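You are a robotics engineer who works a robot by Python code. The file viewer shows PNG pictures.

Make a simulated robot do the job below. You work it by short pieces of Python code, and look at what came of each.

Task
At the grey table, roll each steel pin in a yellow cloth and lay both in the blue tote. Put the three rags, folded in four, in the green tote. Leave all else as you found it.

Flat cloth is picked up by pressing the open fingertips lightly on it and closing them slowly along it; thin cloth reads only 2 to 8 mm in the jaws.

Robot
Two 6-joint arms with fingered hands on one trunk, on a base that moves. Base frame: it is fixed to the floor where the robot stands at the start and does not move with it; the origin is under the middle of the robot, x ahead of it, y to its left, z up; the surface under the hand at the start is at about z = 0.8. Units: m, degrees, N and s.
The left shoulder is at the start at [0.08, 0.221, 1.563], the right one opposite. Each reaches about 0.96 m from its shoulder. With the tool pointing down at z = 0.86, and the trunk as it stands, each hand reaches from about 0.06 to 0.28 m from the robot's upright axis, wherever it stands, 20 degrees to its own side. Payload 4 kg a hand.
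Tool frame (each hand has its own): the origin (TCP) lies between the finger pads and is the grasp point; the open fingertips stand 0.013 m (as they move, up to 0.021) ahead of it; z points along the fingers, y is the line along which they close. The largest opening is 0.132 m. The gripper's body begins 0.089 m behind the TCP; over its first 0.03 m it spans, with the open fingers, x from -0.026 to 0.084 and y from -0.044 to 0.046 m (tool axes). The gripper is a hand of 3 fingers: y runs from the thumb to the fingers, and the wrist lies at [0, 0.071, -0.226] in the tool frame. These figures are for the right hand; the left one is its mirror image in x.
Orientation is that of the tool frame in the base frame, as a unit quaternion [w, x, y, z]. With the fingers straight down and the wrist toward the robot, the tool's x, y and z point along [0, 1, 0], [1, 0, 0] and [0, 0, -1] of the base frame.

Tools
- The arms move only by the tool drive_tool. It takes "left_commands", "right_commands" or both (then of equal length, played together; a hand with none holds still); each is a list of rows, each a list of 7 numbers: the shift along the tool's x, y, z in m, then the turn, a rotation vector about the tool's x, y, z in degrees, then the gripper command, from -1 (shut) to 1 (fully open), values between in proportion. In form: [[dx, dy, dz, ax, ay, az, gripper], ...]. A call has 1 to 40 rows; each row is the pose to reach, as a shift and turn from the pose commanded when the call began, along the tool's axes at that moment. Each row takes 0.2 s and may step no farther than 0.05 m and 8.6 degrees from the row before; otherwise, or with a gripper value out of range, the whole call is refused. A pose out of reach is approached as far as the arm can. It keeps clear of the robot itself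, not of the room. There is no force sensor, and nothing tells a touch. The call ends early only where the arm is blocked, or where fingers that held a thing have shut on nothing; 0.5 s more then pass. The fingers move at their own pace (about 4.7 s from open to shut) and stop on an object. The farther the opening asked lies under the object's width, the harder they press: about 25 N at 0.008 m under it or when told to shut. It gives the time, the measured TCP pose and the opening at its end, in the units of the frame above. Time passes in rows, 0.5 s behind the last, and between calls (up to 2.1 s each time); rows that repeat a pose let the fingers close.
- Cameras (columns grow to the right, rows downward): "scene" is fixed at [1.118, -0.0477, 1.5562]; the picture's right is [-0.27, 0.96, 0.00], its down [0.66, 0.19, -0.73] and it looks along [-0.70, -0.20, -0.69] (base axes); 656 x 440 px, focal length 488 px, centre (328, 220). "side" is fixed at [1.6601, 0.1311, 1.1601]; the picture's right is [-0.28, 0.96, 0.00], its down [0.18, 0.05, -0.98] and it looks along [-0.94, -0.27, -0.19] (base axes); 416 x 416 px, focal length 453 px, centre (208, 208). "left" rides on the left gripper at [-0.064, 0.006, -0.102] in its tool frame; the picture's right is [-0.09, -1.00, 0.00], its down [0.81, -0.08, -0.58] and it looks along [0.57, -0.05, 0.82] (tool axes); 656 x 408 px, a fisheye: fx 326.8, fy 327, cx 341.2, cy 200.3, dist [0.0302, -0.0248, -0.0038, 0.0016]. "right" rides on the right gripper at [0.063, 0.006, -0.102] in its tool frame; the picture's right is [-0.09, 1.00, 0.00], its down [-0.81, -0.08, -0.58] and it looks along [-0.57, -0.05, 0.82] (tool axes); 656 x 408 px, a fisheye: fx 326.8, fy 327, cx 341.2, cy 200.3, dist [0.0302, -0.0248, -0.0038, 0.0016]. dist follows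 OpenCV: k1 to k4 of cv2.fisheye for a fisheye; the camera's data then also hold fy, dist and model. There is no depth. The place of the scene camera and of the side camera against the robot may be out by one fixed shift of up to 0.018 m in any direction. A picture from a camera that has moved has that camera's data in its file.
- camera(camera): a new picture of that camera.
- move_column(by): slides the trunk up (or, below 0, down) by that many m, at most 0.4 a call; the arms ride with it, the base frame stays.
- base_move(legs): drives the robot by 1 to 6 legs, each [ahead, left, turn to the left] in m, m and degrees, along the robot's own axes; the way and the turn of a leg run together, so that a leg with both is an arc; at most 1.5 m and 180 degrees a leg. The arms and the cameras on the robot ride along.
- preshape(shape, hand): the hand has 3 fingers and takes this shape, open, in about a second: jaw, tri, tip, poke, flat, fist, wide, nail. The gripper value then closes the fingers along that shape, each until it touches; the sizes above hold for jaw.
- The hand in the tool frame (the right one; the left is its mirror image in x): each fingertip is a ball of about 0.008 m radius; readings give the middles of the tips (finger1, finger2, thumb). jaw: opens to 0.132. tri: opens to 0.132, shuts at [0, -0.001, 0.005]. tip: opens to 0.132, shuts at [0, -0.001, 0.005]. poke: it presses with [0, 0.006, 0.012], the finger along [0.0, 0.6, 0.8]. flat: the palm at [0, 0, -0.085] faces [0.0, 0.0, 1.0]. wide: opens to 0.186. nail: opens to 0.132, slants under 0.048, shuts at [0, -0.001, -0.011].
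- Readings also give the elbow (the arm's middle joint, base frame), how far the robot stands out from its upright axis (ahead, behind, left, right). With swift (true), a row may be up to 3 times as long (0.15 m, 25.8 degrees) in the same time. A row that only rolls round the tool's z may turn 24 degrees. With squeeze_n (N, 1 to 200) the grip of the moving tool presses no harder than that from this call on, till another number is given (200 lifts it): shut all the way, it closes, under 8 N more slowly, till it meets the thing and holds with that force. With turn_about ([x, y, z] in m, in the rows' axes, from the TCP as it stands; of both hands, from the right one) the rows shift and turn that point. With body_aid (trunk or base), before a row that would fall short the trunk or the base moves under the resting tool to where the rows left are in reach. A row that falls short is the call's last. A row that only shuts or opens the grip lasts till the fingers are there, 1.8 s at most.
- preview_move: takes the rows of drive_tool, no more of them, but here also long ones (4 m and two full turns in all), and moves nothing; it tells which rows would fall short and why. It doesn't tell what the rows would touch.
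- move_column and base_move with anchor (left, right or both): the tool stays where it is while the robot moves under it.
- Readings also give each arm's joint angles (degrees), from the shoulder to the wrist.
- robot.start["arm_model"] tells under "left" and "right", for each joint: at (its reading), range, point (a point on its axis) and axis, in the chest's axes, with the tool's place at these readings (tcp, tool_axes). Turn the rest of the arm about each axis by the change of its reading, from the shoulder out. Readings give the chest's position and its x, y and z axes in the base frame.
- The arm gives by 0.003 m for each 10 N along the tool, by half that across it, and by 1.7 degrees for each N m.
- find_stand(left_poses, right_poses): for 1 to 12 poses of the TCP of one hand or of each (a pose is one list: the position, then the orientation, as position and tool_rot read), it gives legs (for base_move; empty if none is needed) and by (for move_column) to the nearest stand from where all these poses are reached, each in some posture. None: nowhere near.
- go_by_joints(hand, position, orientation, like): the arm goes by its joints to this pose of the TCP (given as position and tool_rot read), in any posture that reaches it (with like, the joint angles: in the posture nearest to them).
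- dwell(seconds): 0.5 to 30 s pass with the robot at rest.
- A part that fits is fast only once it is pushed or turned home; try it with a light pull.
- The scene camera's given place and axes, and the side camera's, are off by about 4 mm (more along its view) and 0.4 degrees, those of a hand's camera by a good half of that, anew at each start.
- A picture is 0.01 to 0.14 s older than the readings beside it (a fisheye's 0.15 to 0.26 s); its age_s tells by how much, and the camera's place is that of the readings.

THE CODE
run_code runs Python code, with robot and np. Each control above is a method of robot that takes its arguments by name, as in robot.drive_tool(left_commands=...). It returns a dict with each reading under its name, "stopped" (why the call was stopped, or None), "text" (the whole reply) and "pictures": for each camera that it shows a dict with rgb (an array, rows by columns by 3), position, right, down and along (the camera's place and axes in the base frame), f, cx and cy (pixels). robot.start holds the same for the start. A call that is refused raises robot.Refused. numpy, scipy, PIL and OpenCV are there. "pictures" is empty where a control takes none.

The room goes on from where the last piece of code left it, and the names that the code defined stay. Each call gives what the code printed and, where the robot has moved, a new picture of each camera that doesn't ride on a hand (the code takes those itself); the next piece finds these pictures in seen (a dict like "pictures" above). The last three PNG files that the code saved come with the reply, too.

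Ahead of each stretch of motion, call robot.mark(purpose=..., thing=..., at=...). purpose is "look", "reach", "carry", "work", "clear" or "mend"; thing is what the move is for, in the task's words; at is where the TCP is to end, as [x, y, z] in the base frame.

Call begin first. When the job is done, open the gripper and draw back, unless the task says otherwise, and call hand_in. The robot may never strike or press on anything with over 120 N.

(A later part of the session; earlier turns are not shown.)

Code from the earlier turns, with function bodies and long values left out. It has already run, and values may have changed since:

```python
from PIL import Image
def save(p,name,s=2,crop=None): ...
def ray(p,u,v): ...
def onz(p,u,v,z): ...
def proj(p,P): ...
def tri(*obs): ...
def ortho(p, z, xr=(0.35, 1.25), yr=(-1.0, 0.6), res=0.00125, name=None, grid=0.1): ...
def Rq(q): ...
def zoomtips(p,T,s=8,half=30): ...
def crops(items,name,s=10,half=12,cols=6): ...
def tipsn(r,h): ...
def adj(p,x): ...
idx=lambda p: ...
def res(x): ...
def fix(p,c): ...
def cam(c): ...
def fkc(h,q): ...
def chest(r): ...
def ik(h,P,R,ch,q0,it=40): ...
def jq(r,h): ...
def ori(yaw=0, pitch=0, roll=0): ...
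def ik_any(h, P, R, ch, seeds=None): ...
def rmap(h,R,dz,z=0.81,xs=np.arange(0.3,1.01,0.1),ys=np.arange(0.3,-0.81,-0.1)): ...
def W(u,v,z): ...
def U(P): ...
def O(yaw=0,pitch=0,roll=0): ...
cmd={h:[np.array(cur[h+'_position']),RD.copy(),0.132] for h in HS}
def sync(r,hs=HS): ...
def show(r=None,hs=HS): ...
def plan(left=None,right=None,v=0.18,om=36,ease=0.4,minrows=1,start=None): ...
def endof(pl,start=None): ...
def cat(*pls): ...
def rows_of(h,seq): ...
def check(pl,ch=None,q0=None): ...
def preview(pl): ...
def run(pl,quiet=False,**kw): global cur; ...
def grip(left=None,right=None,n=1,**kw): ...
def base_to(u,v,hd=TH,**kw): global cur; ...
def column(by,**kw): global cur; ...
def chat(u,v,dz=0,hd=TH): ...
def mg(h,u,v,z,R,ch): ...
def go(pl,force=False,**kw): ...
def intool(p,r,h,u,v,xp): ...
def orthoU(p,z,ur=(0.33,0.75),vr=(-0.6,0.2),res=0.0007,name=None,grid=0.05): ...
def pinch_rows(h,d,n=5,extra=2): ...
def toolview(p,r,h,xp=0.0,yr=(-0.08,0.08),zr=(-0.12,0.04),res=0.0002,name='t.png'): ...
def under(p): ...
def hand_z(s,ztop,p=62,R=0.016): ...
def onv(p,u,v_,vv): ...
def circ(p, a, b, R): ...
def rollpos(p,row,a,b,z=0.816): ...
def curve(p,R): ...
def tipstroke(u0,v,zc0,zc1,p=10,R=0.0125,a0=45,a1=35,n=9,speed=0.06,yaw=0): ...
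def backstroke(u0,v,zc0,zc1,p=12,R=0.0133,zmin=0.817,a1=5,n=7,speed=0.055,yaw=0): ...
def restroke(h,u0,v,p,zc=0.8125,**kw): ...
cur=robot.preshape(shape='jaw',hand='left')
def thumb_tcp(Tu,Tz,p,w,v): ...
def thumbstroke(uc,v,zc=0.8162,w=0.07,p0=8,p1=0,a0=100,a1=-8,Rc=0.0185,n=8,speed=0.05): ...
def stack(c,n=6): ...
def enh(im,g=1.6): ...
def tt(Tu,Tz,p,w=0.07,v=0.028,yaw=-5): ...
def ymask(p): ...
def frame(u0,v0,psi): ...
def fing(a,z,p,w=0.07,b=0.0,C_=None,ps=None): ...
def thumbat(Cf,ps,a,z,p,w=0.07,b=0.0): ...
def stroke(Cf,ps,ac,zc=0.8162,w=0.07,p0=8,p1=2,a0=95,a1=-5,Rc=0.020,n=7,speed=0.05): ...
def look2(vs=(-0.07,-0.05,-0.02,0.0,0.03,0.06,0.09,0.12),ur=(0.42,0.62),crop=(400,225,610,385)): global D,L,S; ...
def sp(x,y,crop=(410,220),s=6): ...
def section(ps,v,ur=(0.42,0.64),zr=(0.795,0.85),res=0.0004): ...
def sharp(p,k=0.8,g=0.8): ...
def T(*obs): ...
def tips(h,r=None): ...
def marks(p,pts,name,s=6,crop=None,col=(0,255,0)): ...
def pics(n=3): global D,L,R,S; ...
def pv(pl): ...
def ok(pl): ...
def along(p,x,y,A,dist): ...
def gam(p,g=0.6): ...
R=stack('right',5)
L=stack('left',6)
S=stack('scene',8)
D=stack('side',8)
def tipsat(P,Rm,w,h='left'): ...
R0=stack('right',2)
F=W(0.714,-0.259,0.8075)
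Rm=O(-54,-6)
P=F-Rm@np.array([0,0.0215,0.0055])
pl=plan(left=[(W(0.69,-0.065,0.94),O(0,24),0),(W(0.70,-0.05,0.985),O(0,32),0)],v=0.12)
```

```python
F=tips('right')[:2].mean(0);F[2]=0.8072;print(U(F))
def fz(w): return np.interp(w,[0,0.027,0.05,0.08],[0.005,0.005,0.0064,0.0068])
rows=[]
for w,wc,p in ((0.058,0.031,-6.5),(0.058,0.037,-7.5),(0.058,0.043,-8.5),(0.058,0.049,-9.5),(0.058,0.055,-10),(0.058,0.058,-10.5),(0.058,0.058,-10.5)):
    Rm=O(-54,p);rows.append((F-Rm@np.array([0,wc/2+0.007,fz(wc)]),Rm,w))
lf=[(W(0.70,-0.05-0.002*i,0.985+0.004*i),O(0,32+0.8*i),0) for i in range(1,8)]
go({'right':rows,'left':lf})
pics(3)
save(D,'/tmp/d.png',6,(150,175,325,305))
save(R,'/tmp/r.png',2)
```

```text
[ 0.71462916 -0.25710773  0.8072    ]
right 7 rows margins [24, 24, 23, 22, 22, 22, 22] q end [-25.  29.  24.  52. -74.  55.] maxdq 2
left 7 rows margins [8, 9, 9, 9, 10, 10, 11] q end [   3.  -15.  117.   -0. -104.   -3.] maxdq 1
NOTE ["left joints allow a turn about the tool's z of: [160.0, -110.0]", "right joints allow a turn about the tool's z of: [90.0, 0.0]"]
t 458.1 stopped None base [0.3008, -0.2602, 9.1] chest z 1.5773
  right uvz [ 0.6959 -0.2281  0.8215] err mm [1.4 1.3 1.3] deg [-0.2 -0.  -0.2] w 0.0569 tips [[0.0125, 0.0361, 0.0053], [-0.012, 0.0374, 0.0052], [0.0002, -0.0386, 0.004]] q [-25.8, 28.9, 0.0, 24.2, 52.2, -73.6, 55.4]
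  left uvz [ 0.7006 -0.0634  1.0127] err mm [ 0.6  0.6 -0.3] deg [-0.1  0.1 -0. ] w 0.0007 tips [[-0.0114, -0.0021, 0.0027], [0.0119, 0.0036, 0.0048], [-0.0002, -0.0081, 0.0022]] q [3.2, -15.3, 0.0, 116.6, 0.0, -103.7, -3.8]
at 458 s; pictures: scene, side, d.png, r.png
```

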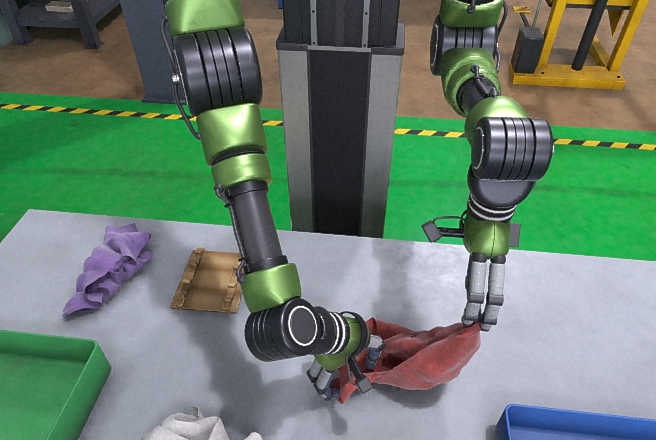

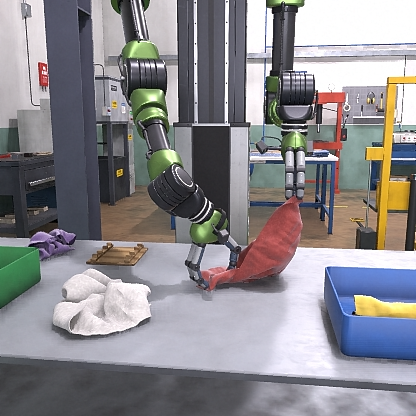

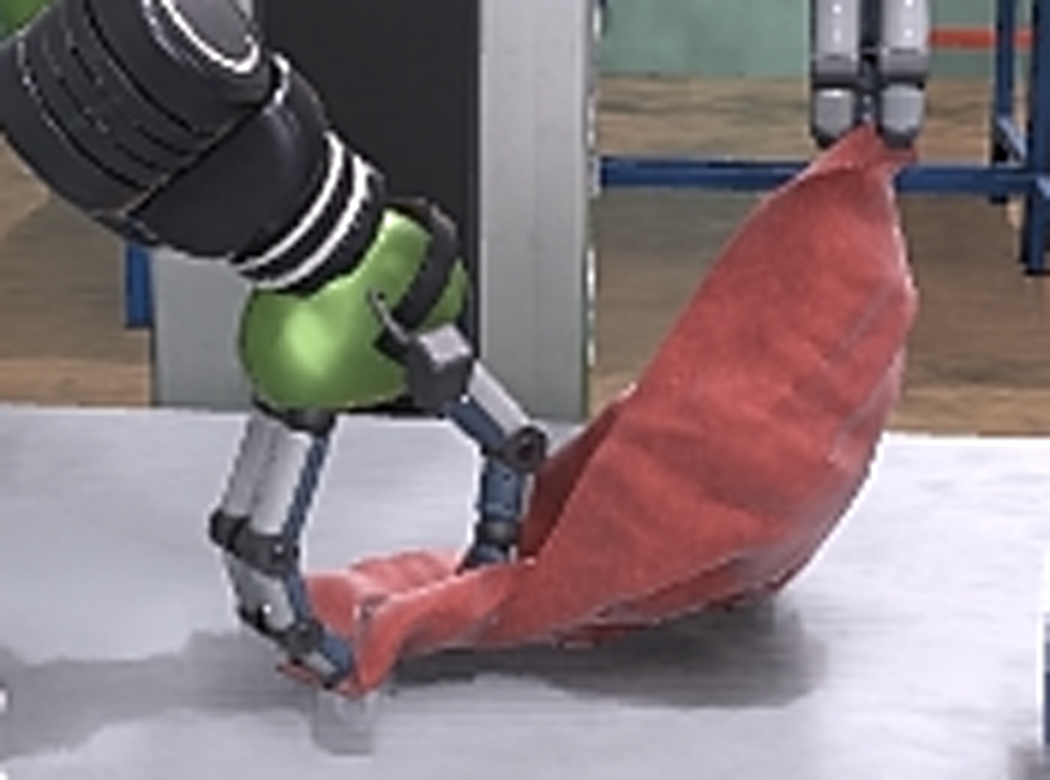

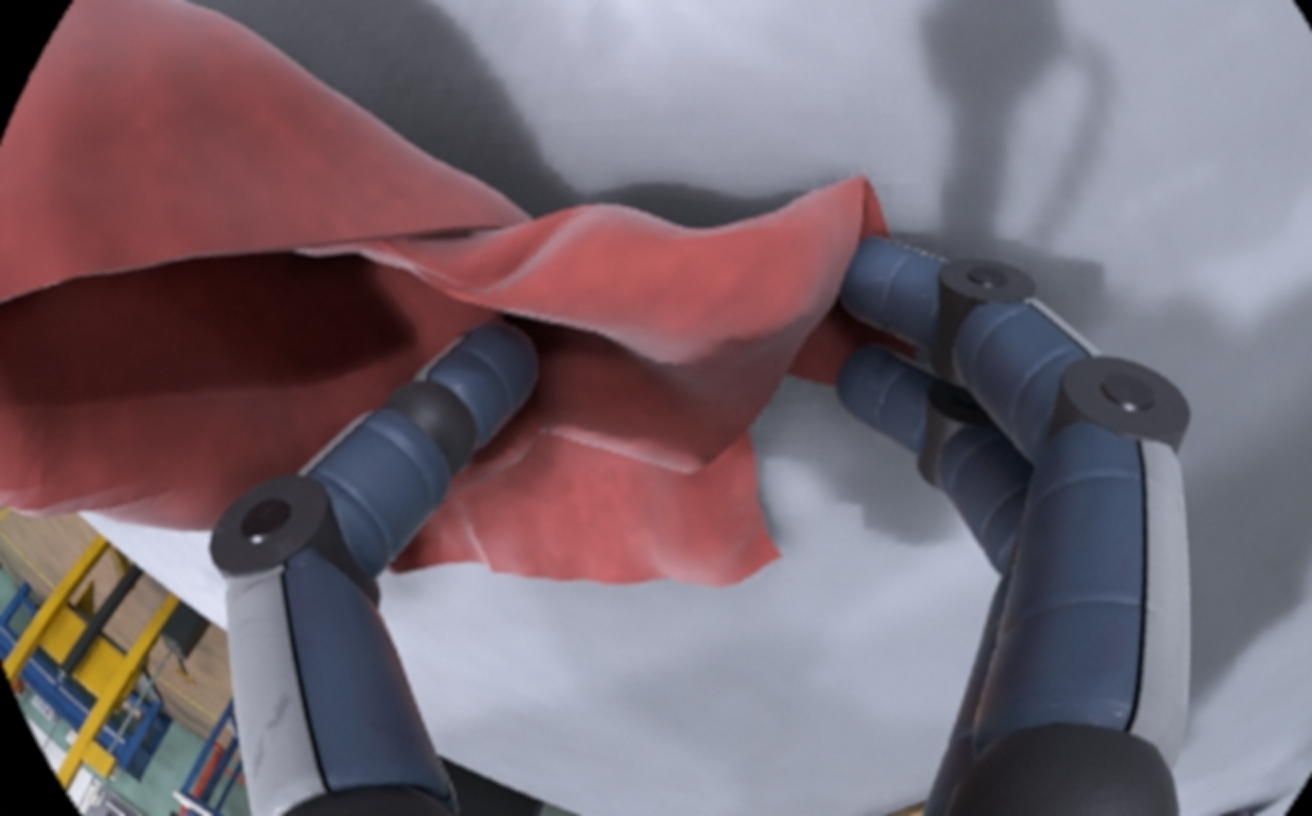

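```python
pics(8)
save(sharp(S,1.0,0.9) if False else S,'/tmp/s.png',7,(310,300,500,420))
save(gam(R,0.75),'/tmp/r.png',3,(0,0,480,330))
save(gam(L,0.7),'/tmp/l.png',3,(280,0,656,240))
print(U(onz(R,350,234,0.81)).round(3),U(onz(R,272,215,0.812)).round(3),U(onz(R,260,111,0.82)).round(3),U(onz(R,389,277,0.805)).round(3))
```

```text
[ 0.668 -0.248  0.81 ] [ 0.656 -0.213  0.812] [ 0.704 -0.19   0.82 ] [ 0.65  -0.282  0.805]
at 458 s; pictures: s.png, r.png, l.png
```

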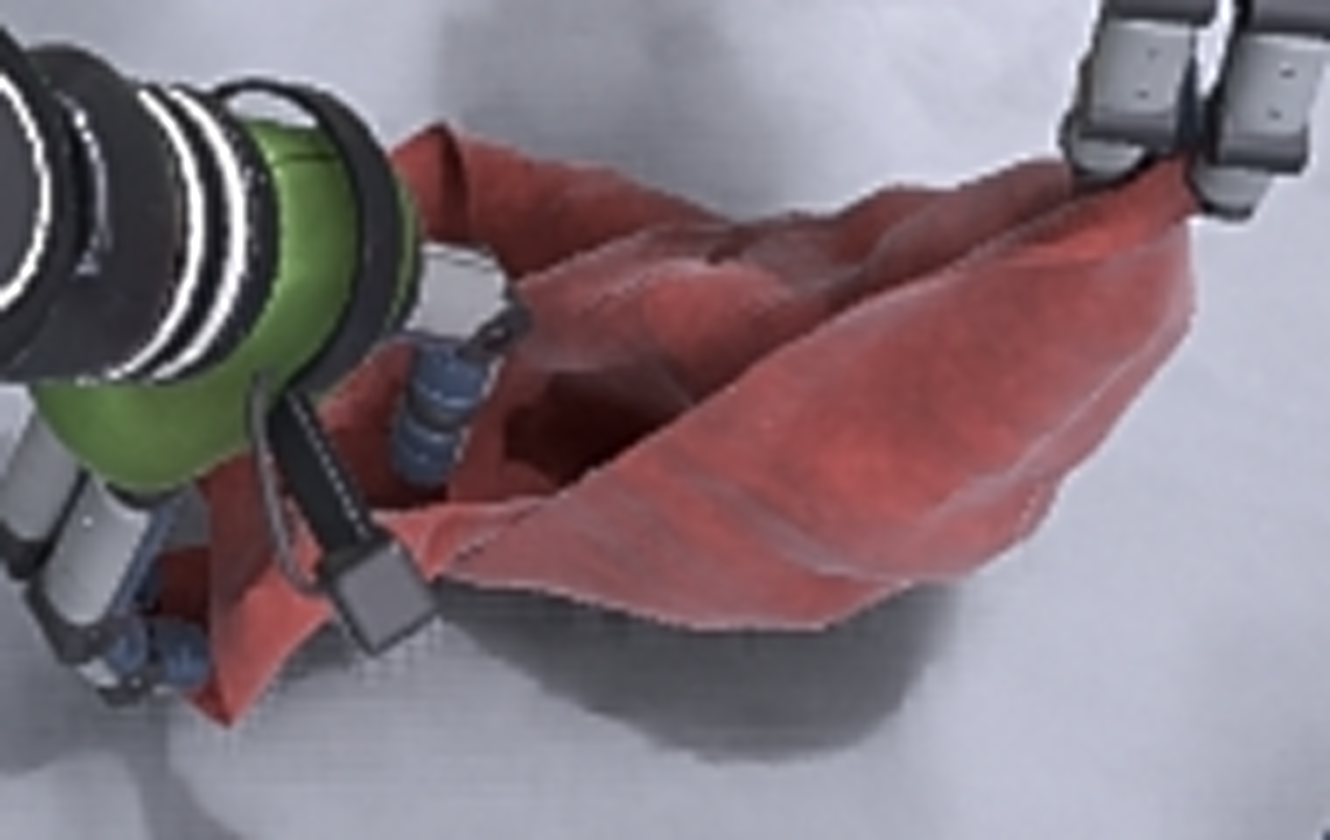

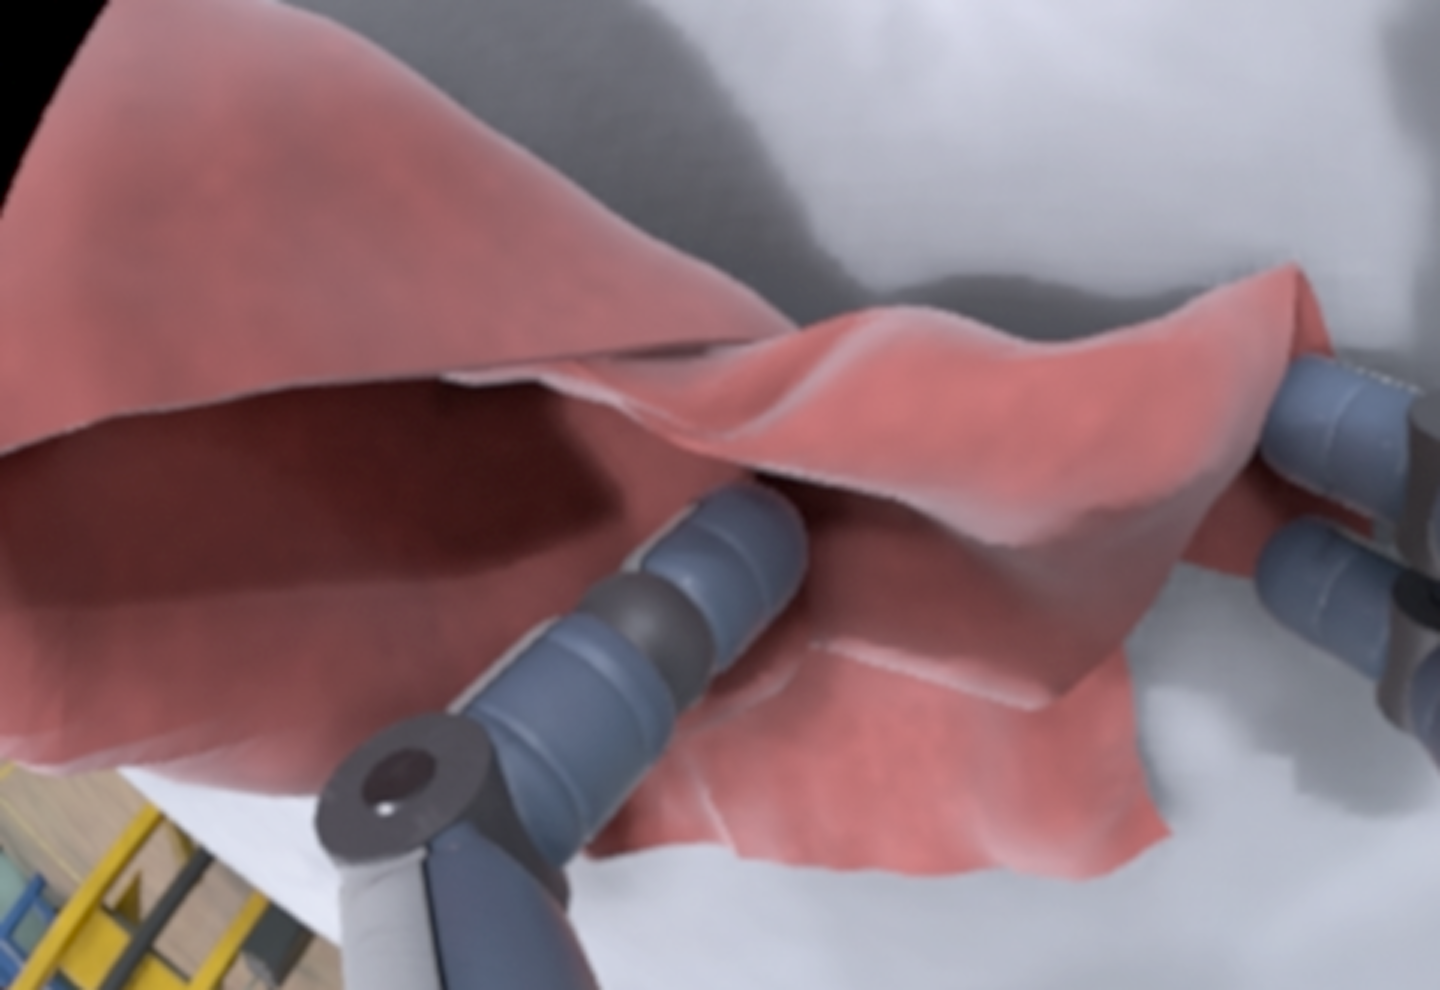

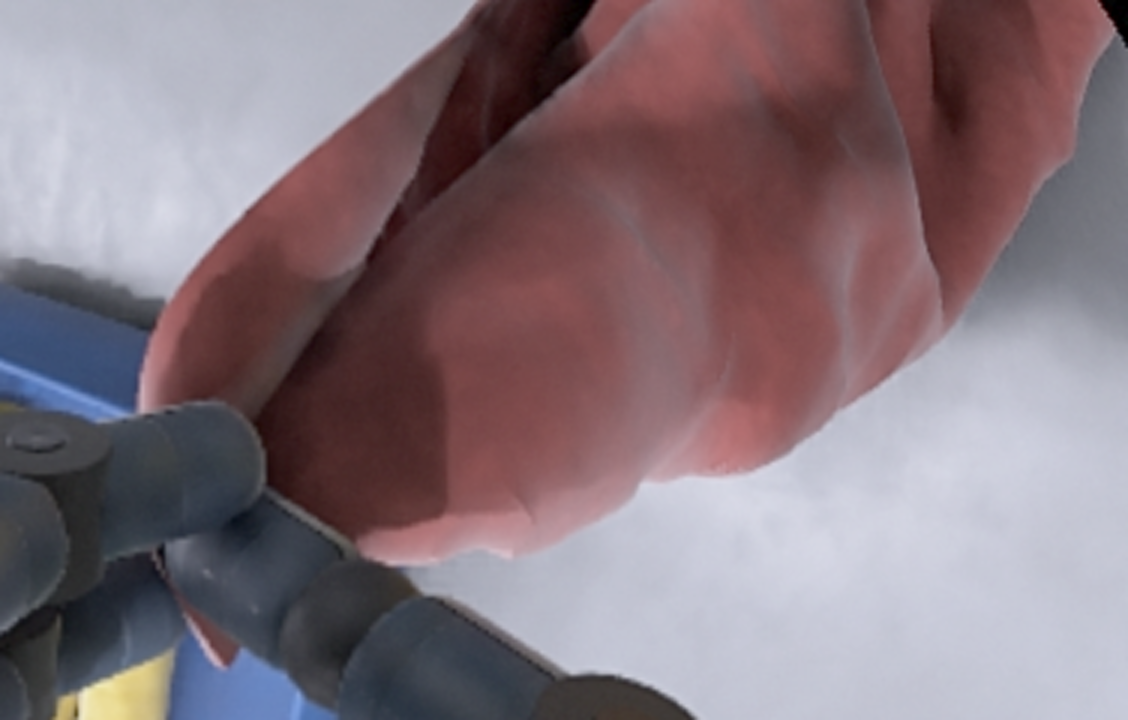

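```python
robot.mark(purpose='work',thing='red rag (spread)',at=list(W(0.70,-0.12,1.16)))
pl=plan(left=[(W(0.70,-0.07,1.025),O(0,40),0),(W(0.70,-0.095,1.09),O(0,53),0),(W(0.70,-0.12,1.165),O(0,68),0)],
        right=[(W(0.69,-0.245,0.875),O(-50,0,4),0.058,0.1),(W(0.675,-0.30,0.90),O(-38,6,22),0.035),(W(0.665,-0.29,0.90),O(-28,10,42),0.035)])
go(pl)
pics(3)
save(S,'/tmp/s.png',4,(290,230,560,430))
save(D,'/tmp/d.png',5,(160,100,340,305))
save(R,'/tmp/r.png',2)
```

```text
left 12 rows margins [11, 11, 12, 12, 15, 17, 17, 14, 11, 9, 7, 7] q end [-13. -29. 140.  -6. -83.  12.] maxdq 4
right 12 rows margins [29, 35, 33, 31, 29, 28, 28, 29, 30, 31, 32, 32] q end [-15.  -9.  85.  48. -82.  14.] maxdq 13
NOTE ["left joints allow a turn about the tool's z of: [180.0, -150.0]", "right joints allow a turn about the tool's z of: [130.0, -200.0]"]
t 461.3 stopped None base [0.3008, -0.2602, 9.1] chest z 1.5773
  left uvz [ 0.7005 -0.1193  1.1649] err mm [ 0.5  0.7 -0.1] deg [-0.1 -0.  -0.1] w 0.0007 tips [[-0.0114, -0.0021, 0.0027], [0.0119, 0.0036, 0.0048], [-0.0002, -0.0081, 0.0022]] q [-12.1, -29.5, 0.0, 139.7, -5.3, -82.7, 10.7]
  right uvz [ 0.6644 -0.2901  0.9001] err mm [-0.6 -0.1  0.1] deg [0. 0. 0.] w 0.0346 tips [[0.0122, 0.0269, 0.0052], [-0.0119, 0.0259, 0.0064], [0.0005, -0.026, 0.0033]] q [-15.2, -9.3, 0.0, 84.6, 48.4, -81.9, 14.5]
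at 462 s; pictures: scene, side, s.png, d.png, r.png
```

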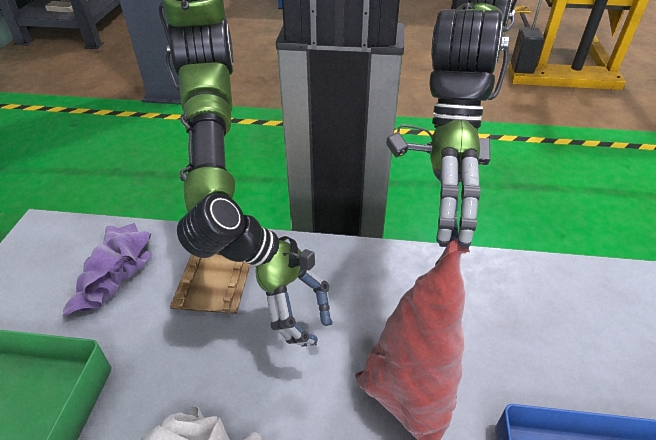

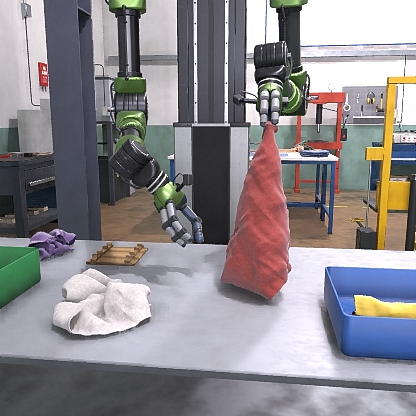

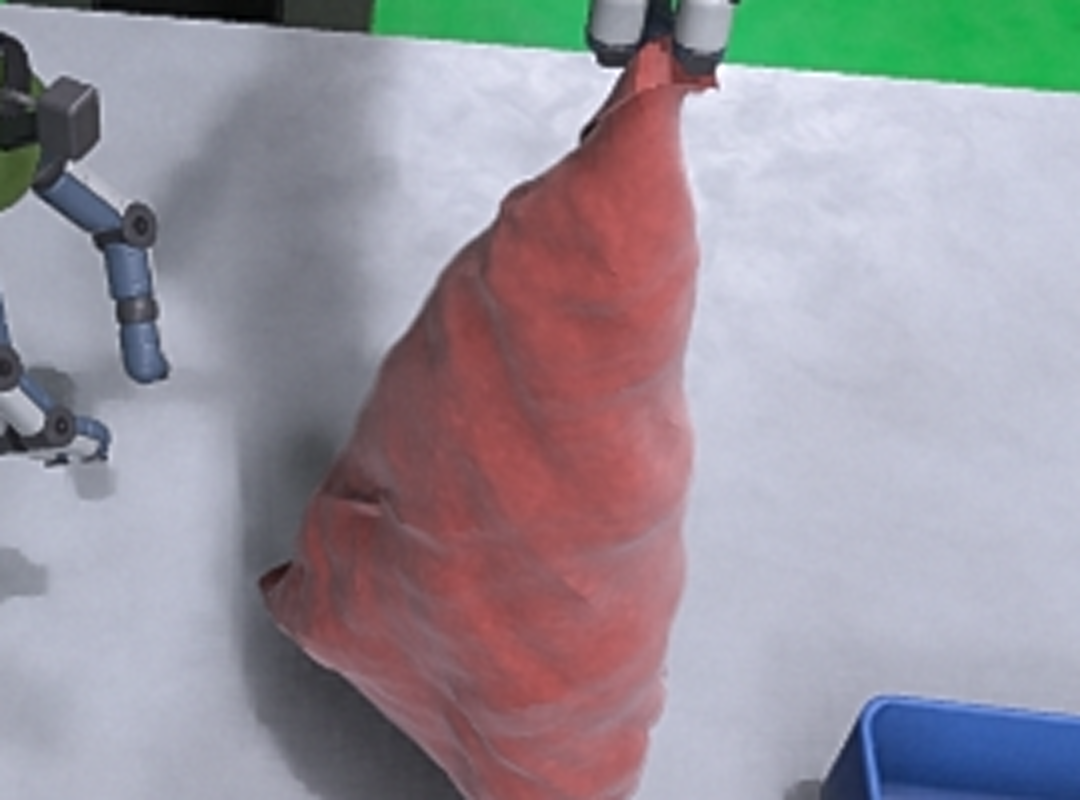

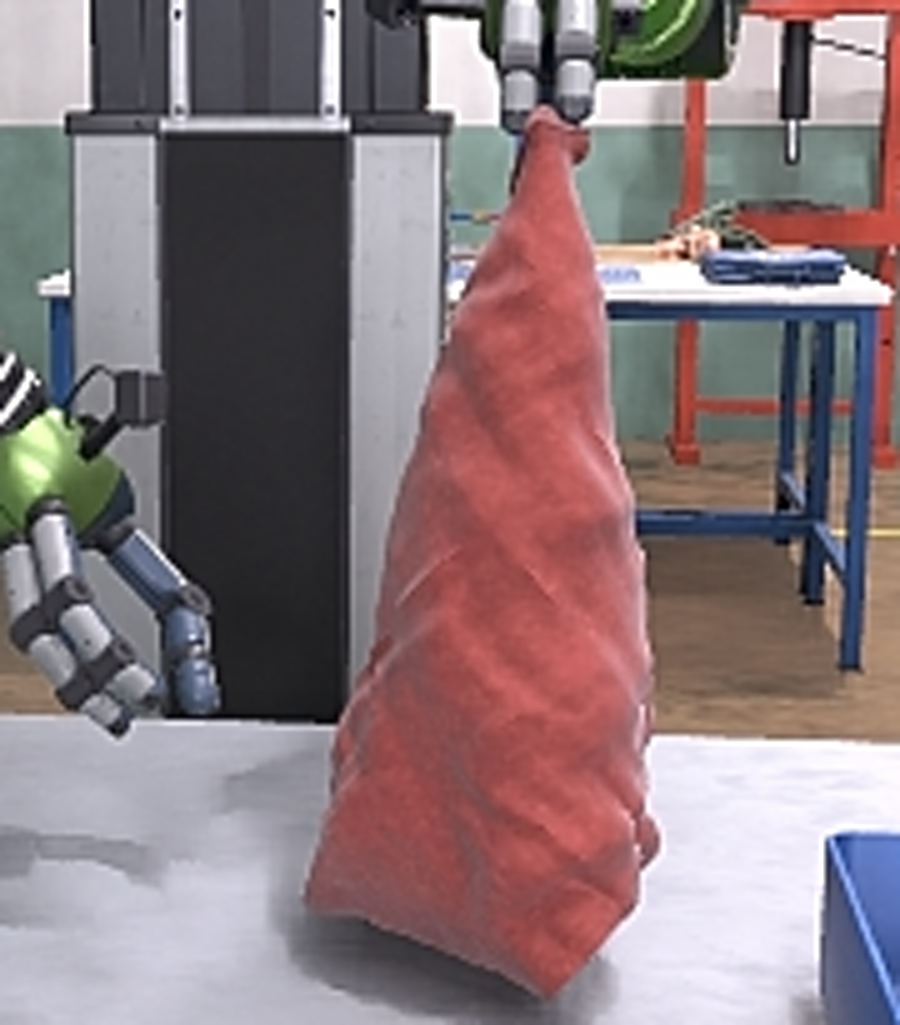

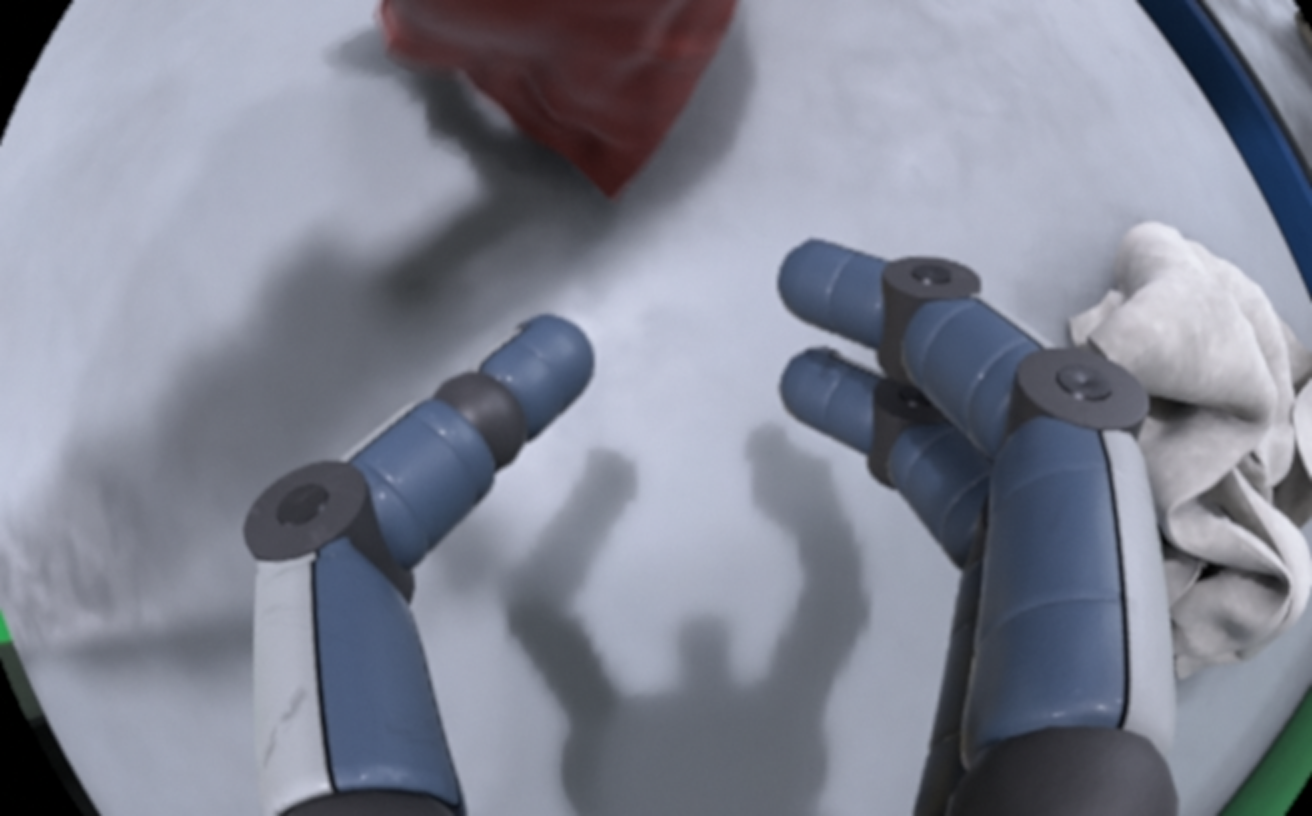

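```python
P1=T((R,306,99),(S,355,376),(D,221,281))
T((S,421,437),(D,270,299.5))
for z in (0.81,0.83,0.85,0.87): 
    p=onz(R,192,22,z);print(z,U(p).round(3),np.linalg.norm(p-cmd['left'][0]).round(3))
save(gam(R,0.6),'/tmp/r.png',5,(150,0,400,130))
save(gam(L,0.7),'/tmp/l.png',2)
print(np.linalg.norm(W(*P1)-cmd['left'][0]))
```

```text
[ 0.6922 -0.2201  0.8112] [0.0016 0.0024 0.0017]
[ 0.7763 -0.1113  0.805 ] [0.0017 0.0017]
0.81 [ 0.651 -0.109  0.81 ] 0.359
0.83 [ 0.65  -0.127  0.83 ] 0.339
0.85 [ 0.649 -0.146  0.85 ] 0.32
0.87 [ 0.649 -0.164  0.87 ] 0.303
0.36776686997911234
at 462 s; pictures: r.png, l.png
```

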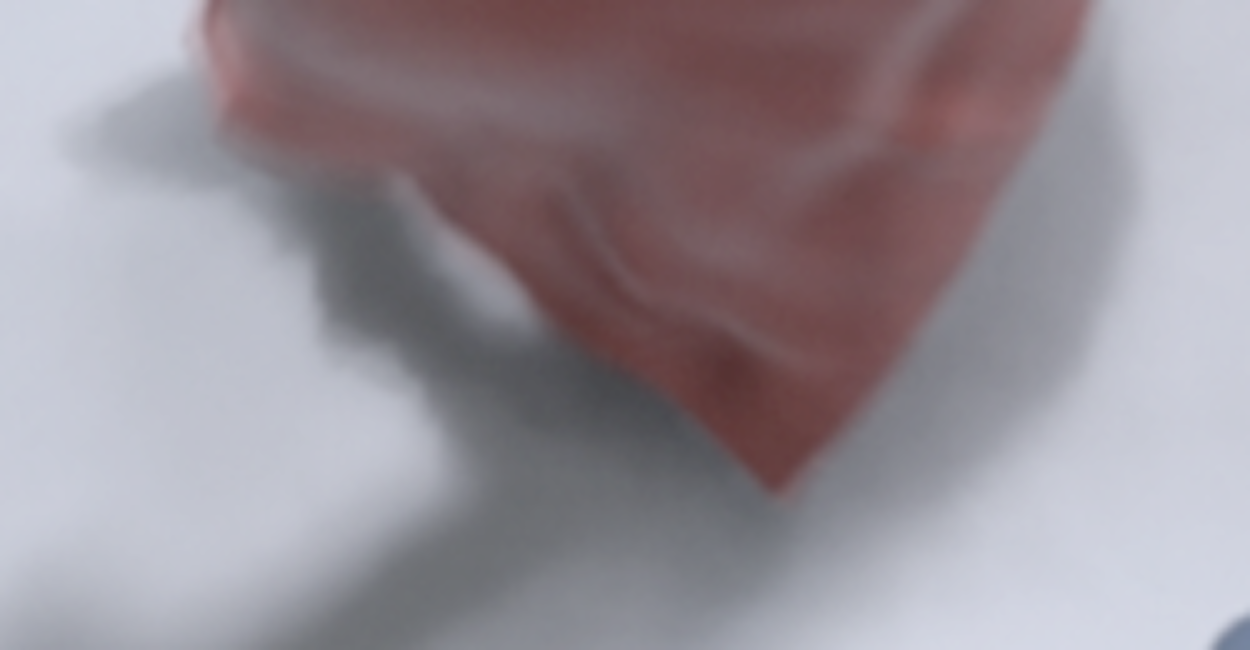

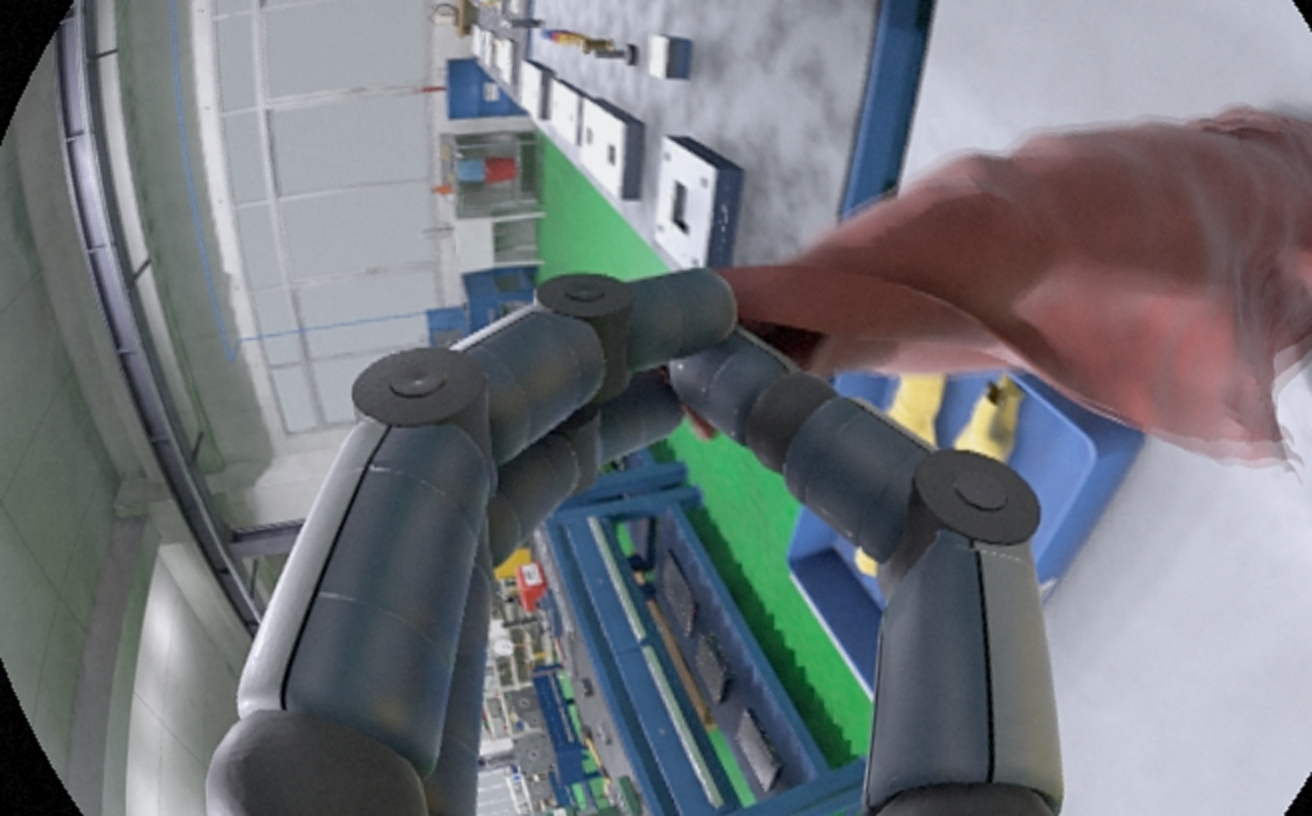

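```python
pics(4)
save(gam(R,0.6),'/tmp/r.png',5,(150,0,400,130))
save(gam(L,0.7),'/tmp/l.png',4,(340,20,656,280))
for q in ((645,232),(636,190)):
    for z in (0.83,0.85,0.87,0.89):
        p=onz(L,*q,z);print(q,z,U(p).round(3),np.linalg.norm(p-cmd['left'][0]).round(3),proj(R,p).round(),proj(D,p).round())
```

```text
(645, 232) 0.83 [ 0.647 -0.05   0.83 ] 0.346 [161. -29.] [296. 269.]
(645, 232) 0.85 [ 0.644 -0.057  0.85 ] 0.326 [153. -40.] [293. 260.]
(645, 232) 0.87 [ 0.642 -0.064  0.87 ] 0.306 [145. -51.] [291. 252.]
(645, 232) 0.89 [ 0.64  -0.071  0.89 ] 0.286 [136. -64.] [288. 243.]
(636, 190) 0.83 [ 0.681 -0.08   0.83 ] 0.338 [208. -30.] [283. 273.]
(636, 190) 0.85 [ 0.677 -0.086  0.85 ] 0.318 [201. -42.] [281. 264.]
(636, 190) 0.87 [ 0.673 -0.091  0.87 ] 0.298 [192. -55.] [279. 255.]
(636, 190) 0.89 [ 0.669 -0.097  0.89 ] 0.278 [183. -70.] [277. 246.]
at 463 s; pictures: r.png, l.png
```

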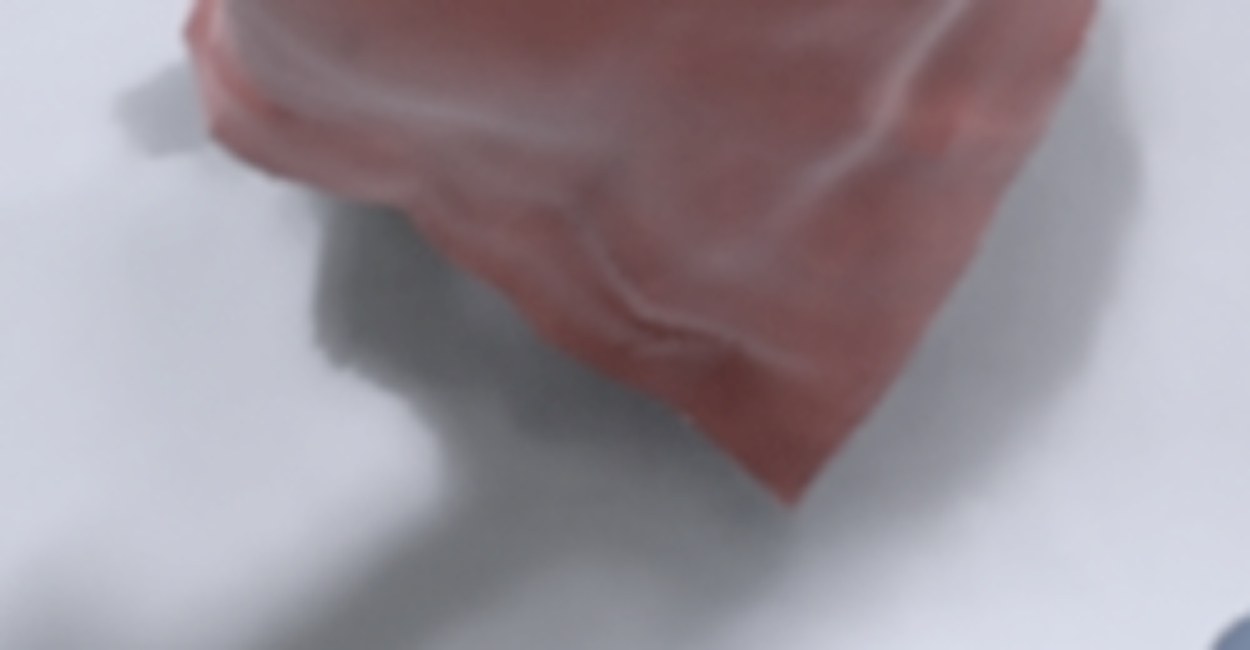

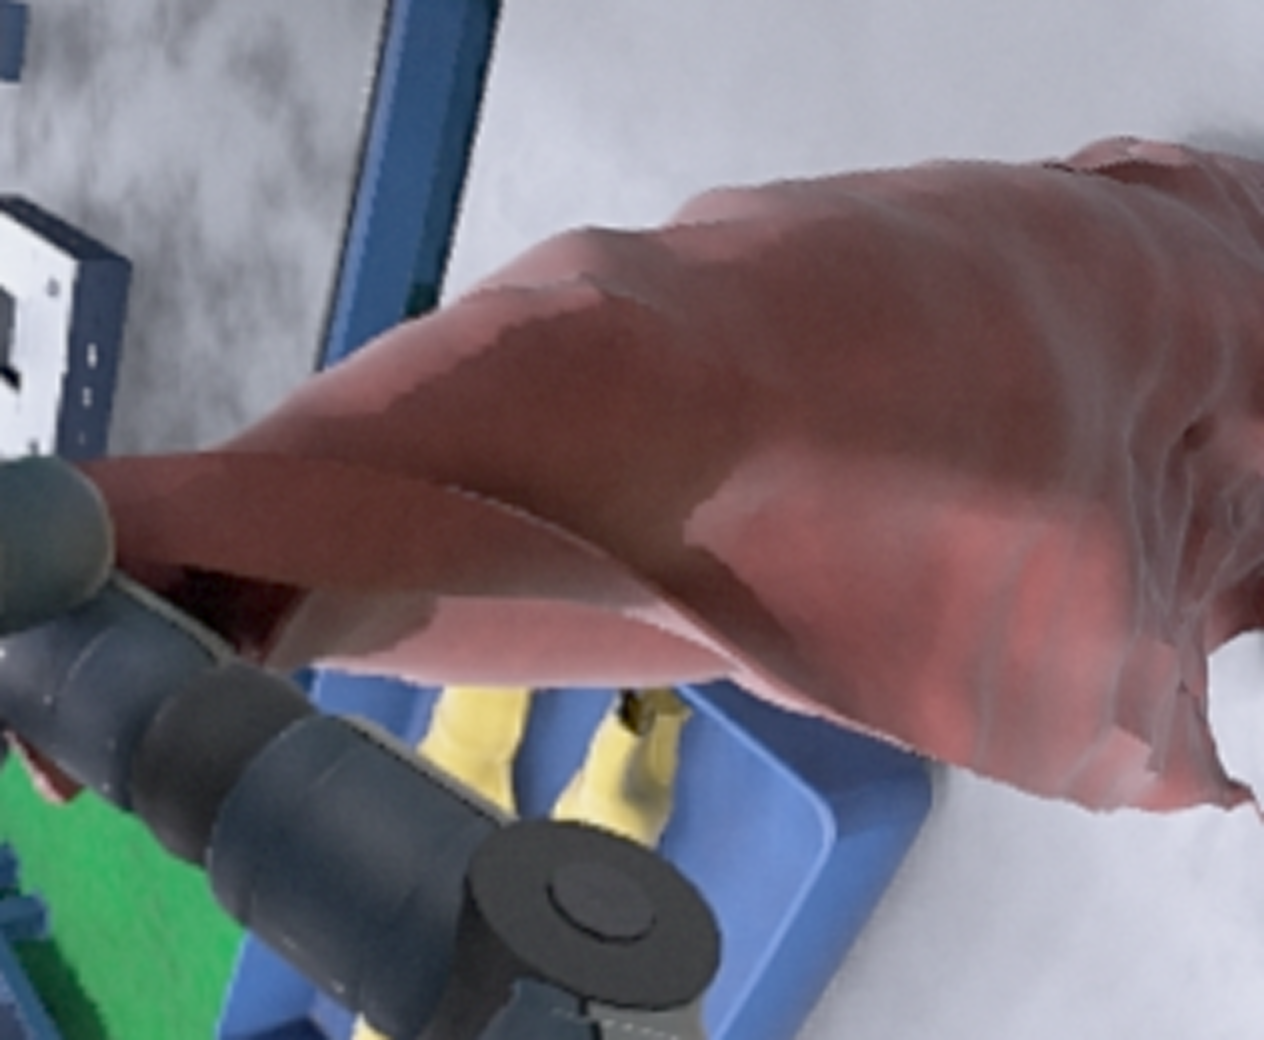

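```python
ch=chest(cur);q0=jq(cur,'left')
for (u,v,z) in ((0.70,-0.12,1.22),(0.72,-0.12,1.24),(0.72,-0.16,1.24)):
  for yaw,p,r in ((45,45,-50),(90,0,-70),(90,0,-85),(110,0,-70),(110,0,-85),(130,0,-70),(130,0,-85),(150,0,-75),(170,0,-75)):
    pl=plan(left=[(W(u,v,z),O(yaw,p,r),0)])
    q=q0.copy();ms=[];dq=0
    for P,Rm,w in pl['left']:
        q2,e,m=ik('left',P,Rm,ch,q);dq=max(dq,np.abs(q2-q).max());q=q2;ms.append(int(m) if e<1e-3 else -99)
    print((u,v,z),(yaw,p,r),len(ms),'min',min(ms),'end',ms[-1],q.round(),round(dq))
print([ (j['range']) for j in robot.start['arm_model']['left']['joints']] if 'joints' in robot.start['arm_model']['left'] else robot.start['arm_model']['left'])
```

```text
(0.7, -0.12, 1.22) (45, 45, -50) 7 min 2 end 2 [  12.  -20.  144.   35. -105.   13.] 8
(0.7, -0.12, 1.22) (90, 0, -70) 15 min 5 end 7 [ 11. -35. 140.  63. -60.  40.] 6
(0.7, -0.12, 1.22) (90, 0, -85) 15 min 6 end 15 [ 12. -38. 131.  82. -53.  10.] 7
(0.7, -0.12, 1.22) (110, 0, -70) 16 min 6 end 6 [-19. -36. 140.   7. -29.  96.] 10
(0.7, -0.12, 1.22) (110, 0, -85) 16 min 7 end 15 [-22. -39. 131.  -9.  -7. 102.] 22
(0.7, -0.12, 1.22) (130, 0, -70) 18 min 7 end 11 [-38. -27. 135. -49. -49. 151.] 11
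(0.7, -0.12, 1.22) (130, 0, -85) 17 min 4 end 4 [-42. -29. 127. -76. -43. 167.] 16
(0.7, -0.12, 1.22) (150, 0, -75) 19 min 7 end 7 [-45. -15. 124. -70. -70. 165.] 12
(0.7, -0.12, 1.22) (170, 0, -75) 21 min 2 end 2 [-44.  -3. 112. -77. -87. 169.] 12
(0.72, -0.12, 1.24) (45, 45, -50) 7 min 2 end 3 [  11.  -15.  144.   35. -109.   17.] 8
(0.72, -0.12, 1.24) (90, 0, -70) 15 min 5 end 6 [  9. -31. 141.  59. -62.  46.] 6
(0.72, -0.12, 1.24) (90, 0, -85) 15 min 6 end 14 [ 10. -34. 133.  78. -52.  17.] 7
(0.72, -0.12, 1.24) (110, 0, -70) 16 min 5 end 5 [-17. -32. 141.  10. -35.  94.] 9
(0.72, -0.12, 1.24) (110, 0, -85) 16 min 7 end 13 [-19. -35. 133.   7. -12.  86.] 13
(0.72, -0.12, 1.24) (130, 0, -70) 18 min 7 end 10 [-35. -23. 136. -43. -50. 144.] 10
(0.72, -0.12, 1.24) (130, 0, -85) 17 min 7 end 12 [-38. -26. 128. -69. -41. 159.] 15
(0.72, -0.12, 1.24) (150, 0, -75) 19 min 7 end 12 [-43. -12. 124. -67. -69. 160.] 11
(0.72, -0.12, 1.24) (170, 0, -75) 21 min 6 end 6 [-42.  -0. 112. -76. -85. 166.] 11
(0.72, -0.16, 1.24) (45, 45, -50) 7 min 2 end 2 [   1.  -15.  145.   31. -105.   23.] 7
(0.72, -0.16, 1.24) (90, 0, -70) 15 min 5 end 6 [ -4. -31. 141.  50. -52.  55.] 5
(0.72, -0.16, 1.24) (90, 0, -85) 15 min 6 end 13 [ -4. -35. 133.  73. -39.  22.] 6
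(0.72, -0.16, 1.24) (110, 0, -70) 16 min 6 end 7 [-29. -29. 140. -10. -37. 113.] 11
(0.72, -0.16, 1.24) (110, 0, -85) 16 min 7 end 15 [-32. -32. 132. -40. -17. 132.] 21
(0.72, -0.16, 1.24) (130, 0, -70) 18 min 7 end 13 [-43. -19. 133. -49. -56. 149.] 10
(0.72, -0.16, 1.24) (130, 0, -85) 17 min 7 end 11 [-46. -22. 125. -72. -48. 161.] 14
(0.72, -0.16, 1.24) (150, 0, -75) 19 min 7 end 10 [-48.  -8. 120. -70. -73. 162.] 11
(0.72, -0.16, 1.24) (170, 0, -75) 21 min 4 end 4 [-46.   4. 108. -77. -89. 167.] 11
{'at': [-26.99, 44.35, 0.0, 35.37, 18.59, -115.28, 29.5], 'range': [[-107.0, 107.0], [-66.0, 124.0], [0.0, 0.0], [2.0, 147.0], [-164.0, 164.0], [-115.0, 115.0], [-172.0, 172.0]], 'point': [[0.0749, 0.2233, 0.1036], [0.0752, 0.2232, 0.0], [0.1455, 0.1874, -0.0801], [0.3337, 0.0915, -0.2406], [0.4238, 0.0456, -0.2971], [0.6278, -0.0583, -0.3379], [0.5831, -0.0581, -0.3917]], 'axis': [[-0.0031, 0.0015, 1.0], [-0.4539, -0.891, 0.0], [0.0, 0.0, 0.0], [-0.4539, -0.891, 0.0], [-0.8773, 0.4469, 0.1752], [-0.3805, -0.8699, 0.3139], [0.6392, -0.0021, 0.769]], 'slides': [False, False, False, False, False, False, False], 'tcp': [0.5582, -0.0579, -0.5638], 'tool_axes': [[0.002, 1.0, 0.001], [1.0, -0.002, 0.0047], [0.0047, 0.001, -1.0]]}
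at 463 s; pictures: none, as the robot has not moved
```

```python
robot.mark(purpose='reach',thing='red rag (second corner)',at=list(W(0.615,-0.265,0.94)))
pl=plan(left=[(W(0.725,-0.12,1.225),O(45,40,-56),0),(W(0.725,-0.13,1.24),O(90,0,-72),0),(W(0.725,-0.135,1.24),O(116,0,-70),0)],
        right=[(W(0.645,-0.295,0.915),O(-40,7,46),0.03),(W(0.625,-0.28,0.93),O(-54,3,50),0.028),(W(0.615,-0.265,0.94),O(-62,0,53),0.028)],om=33)
go(pl)
cur=robot.dwell(seconds=0.8)
pics(3)
save(S,'/tmp/s.png',4,(290,200,560,440))
save(D,'/tmp/d.png',5,(160,70,340,305))
save(gam(R,0.8),'/tmp/r.png',2)
```

```text
left 21 rows margins [6, 5, 4, 4, 4, 5, 5, 7, 7, 7, 6, 6, 6, 6, 6, 6, 5, 5, 6, 6, 7] q end [-28. -29. 140. -18. -38. 120.] maxdq 25
right 21 rows margins [33, 34, 35, 36, 38, 40, 41, 43, 45, 46, 45, 45, 44, 43, 43, 42, 41, 41, 40, 40, 40] q end [-36. -26.  97.  69. -35.  32.] maxdq 4
NOTE ["left joints allow a turn about the tool's z of: [100.0, -10.0]", "right joints allow a turn about the tool's z of: [30.0, -290.0]"]
t 467.8 stopped None base [0.3008, -0.2602, 9.1] chest z 1.5773
  left uvz [ 0.7253 -0.1343  1.24  ] err mm [0.3 0.7 0. ] deg [-0.2 -0.2 -0.2] w 0.0004 tips [[-0.0114, -0.0021, 0.0027], [0.0119, 0.0036, 0.0048], [0.0004, -0.0079, 0.0013]] q [-26.6, -29.2, 0.0, 139.9, -16.2, -37.0, 119.0]
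  right uvz [ 0.6144 -0.2648  0.9402] err mm [-0.6  0.2  0.2] deg [-0.2 -0.2  0.2] w 0.0284 tips [[0.0122, 0.0218, 0.0052], [-0.0121, 0.0224, 0.0046], [-0.0006, -0.0228, 0.0043]] q [-36.9, -25.5, 0.0, 96.7, 68.5, -35.1, 32.1]
at 469 s; pictures: scene, side, s.png, d.png, r.png
```

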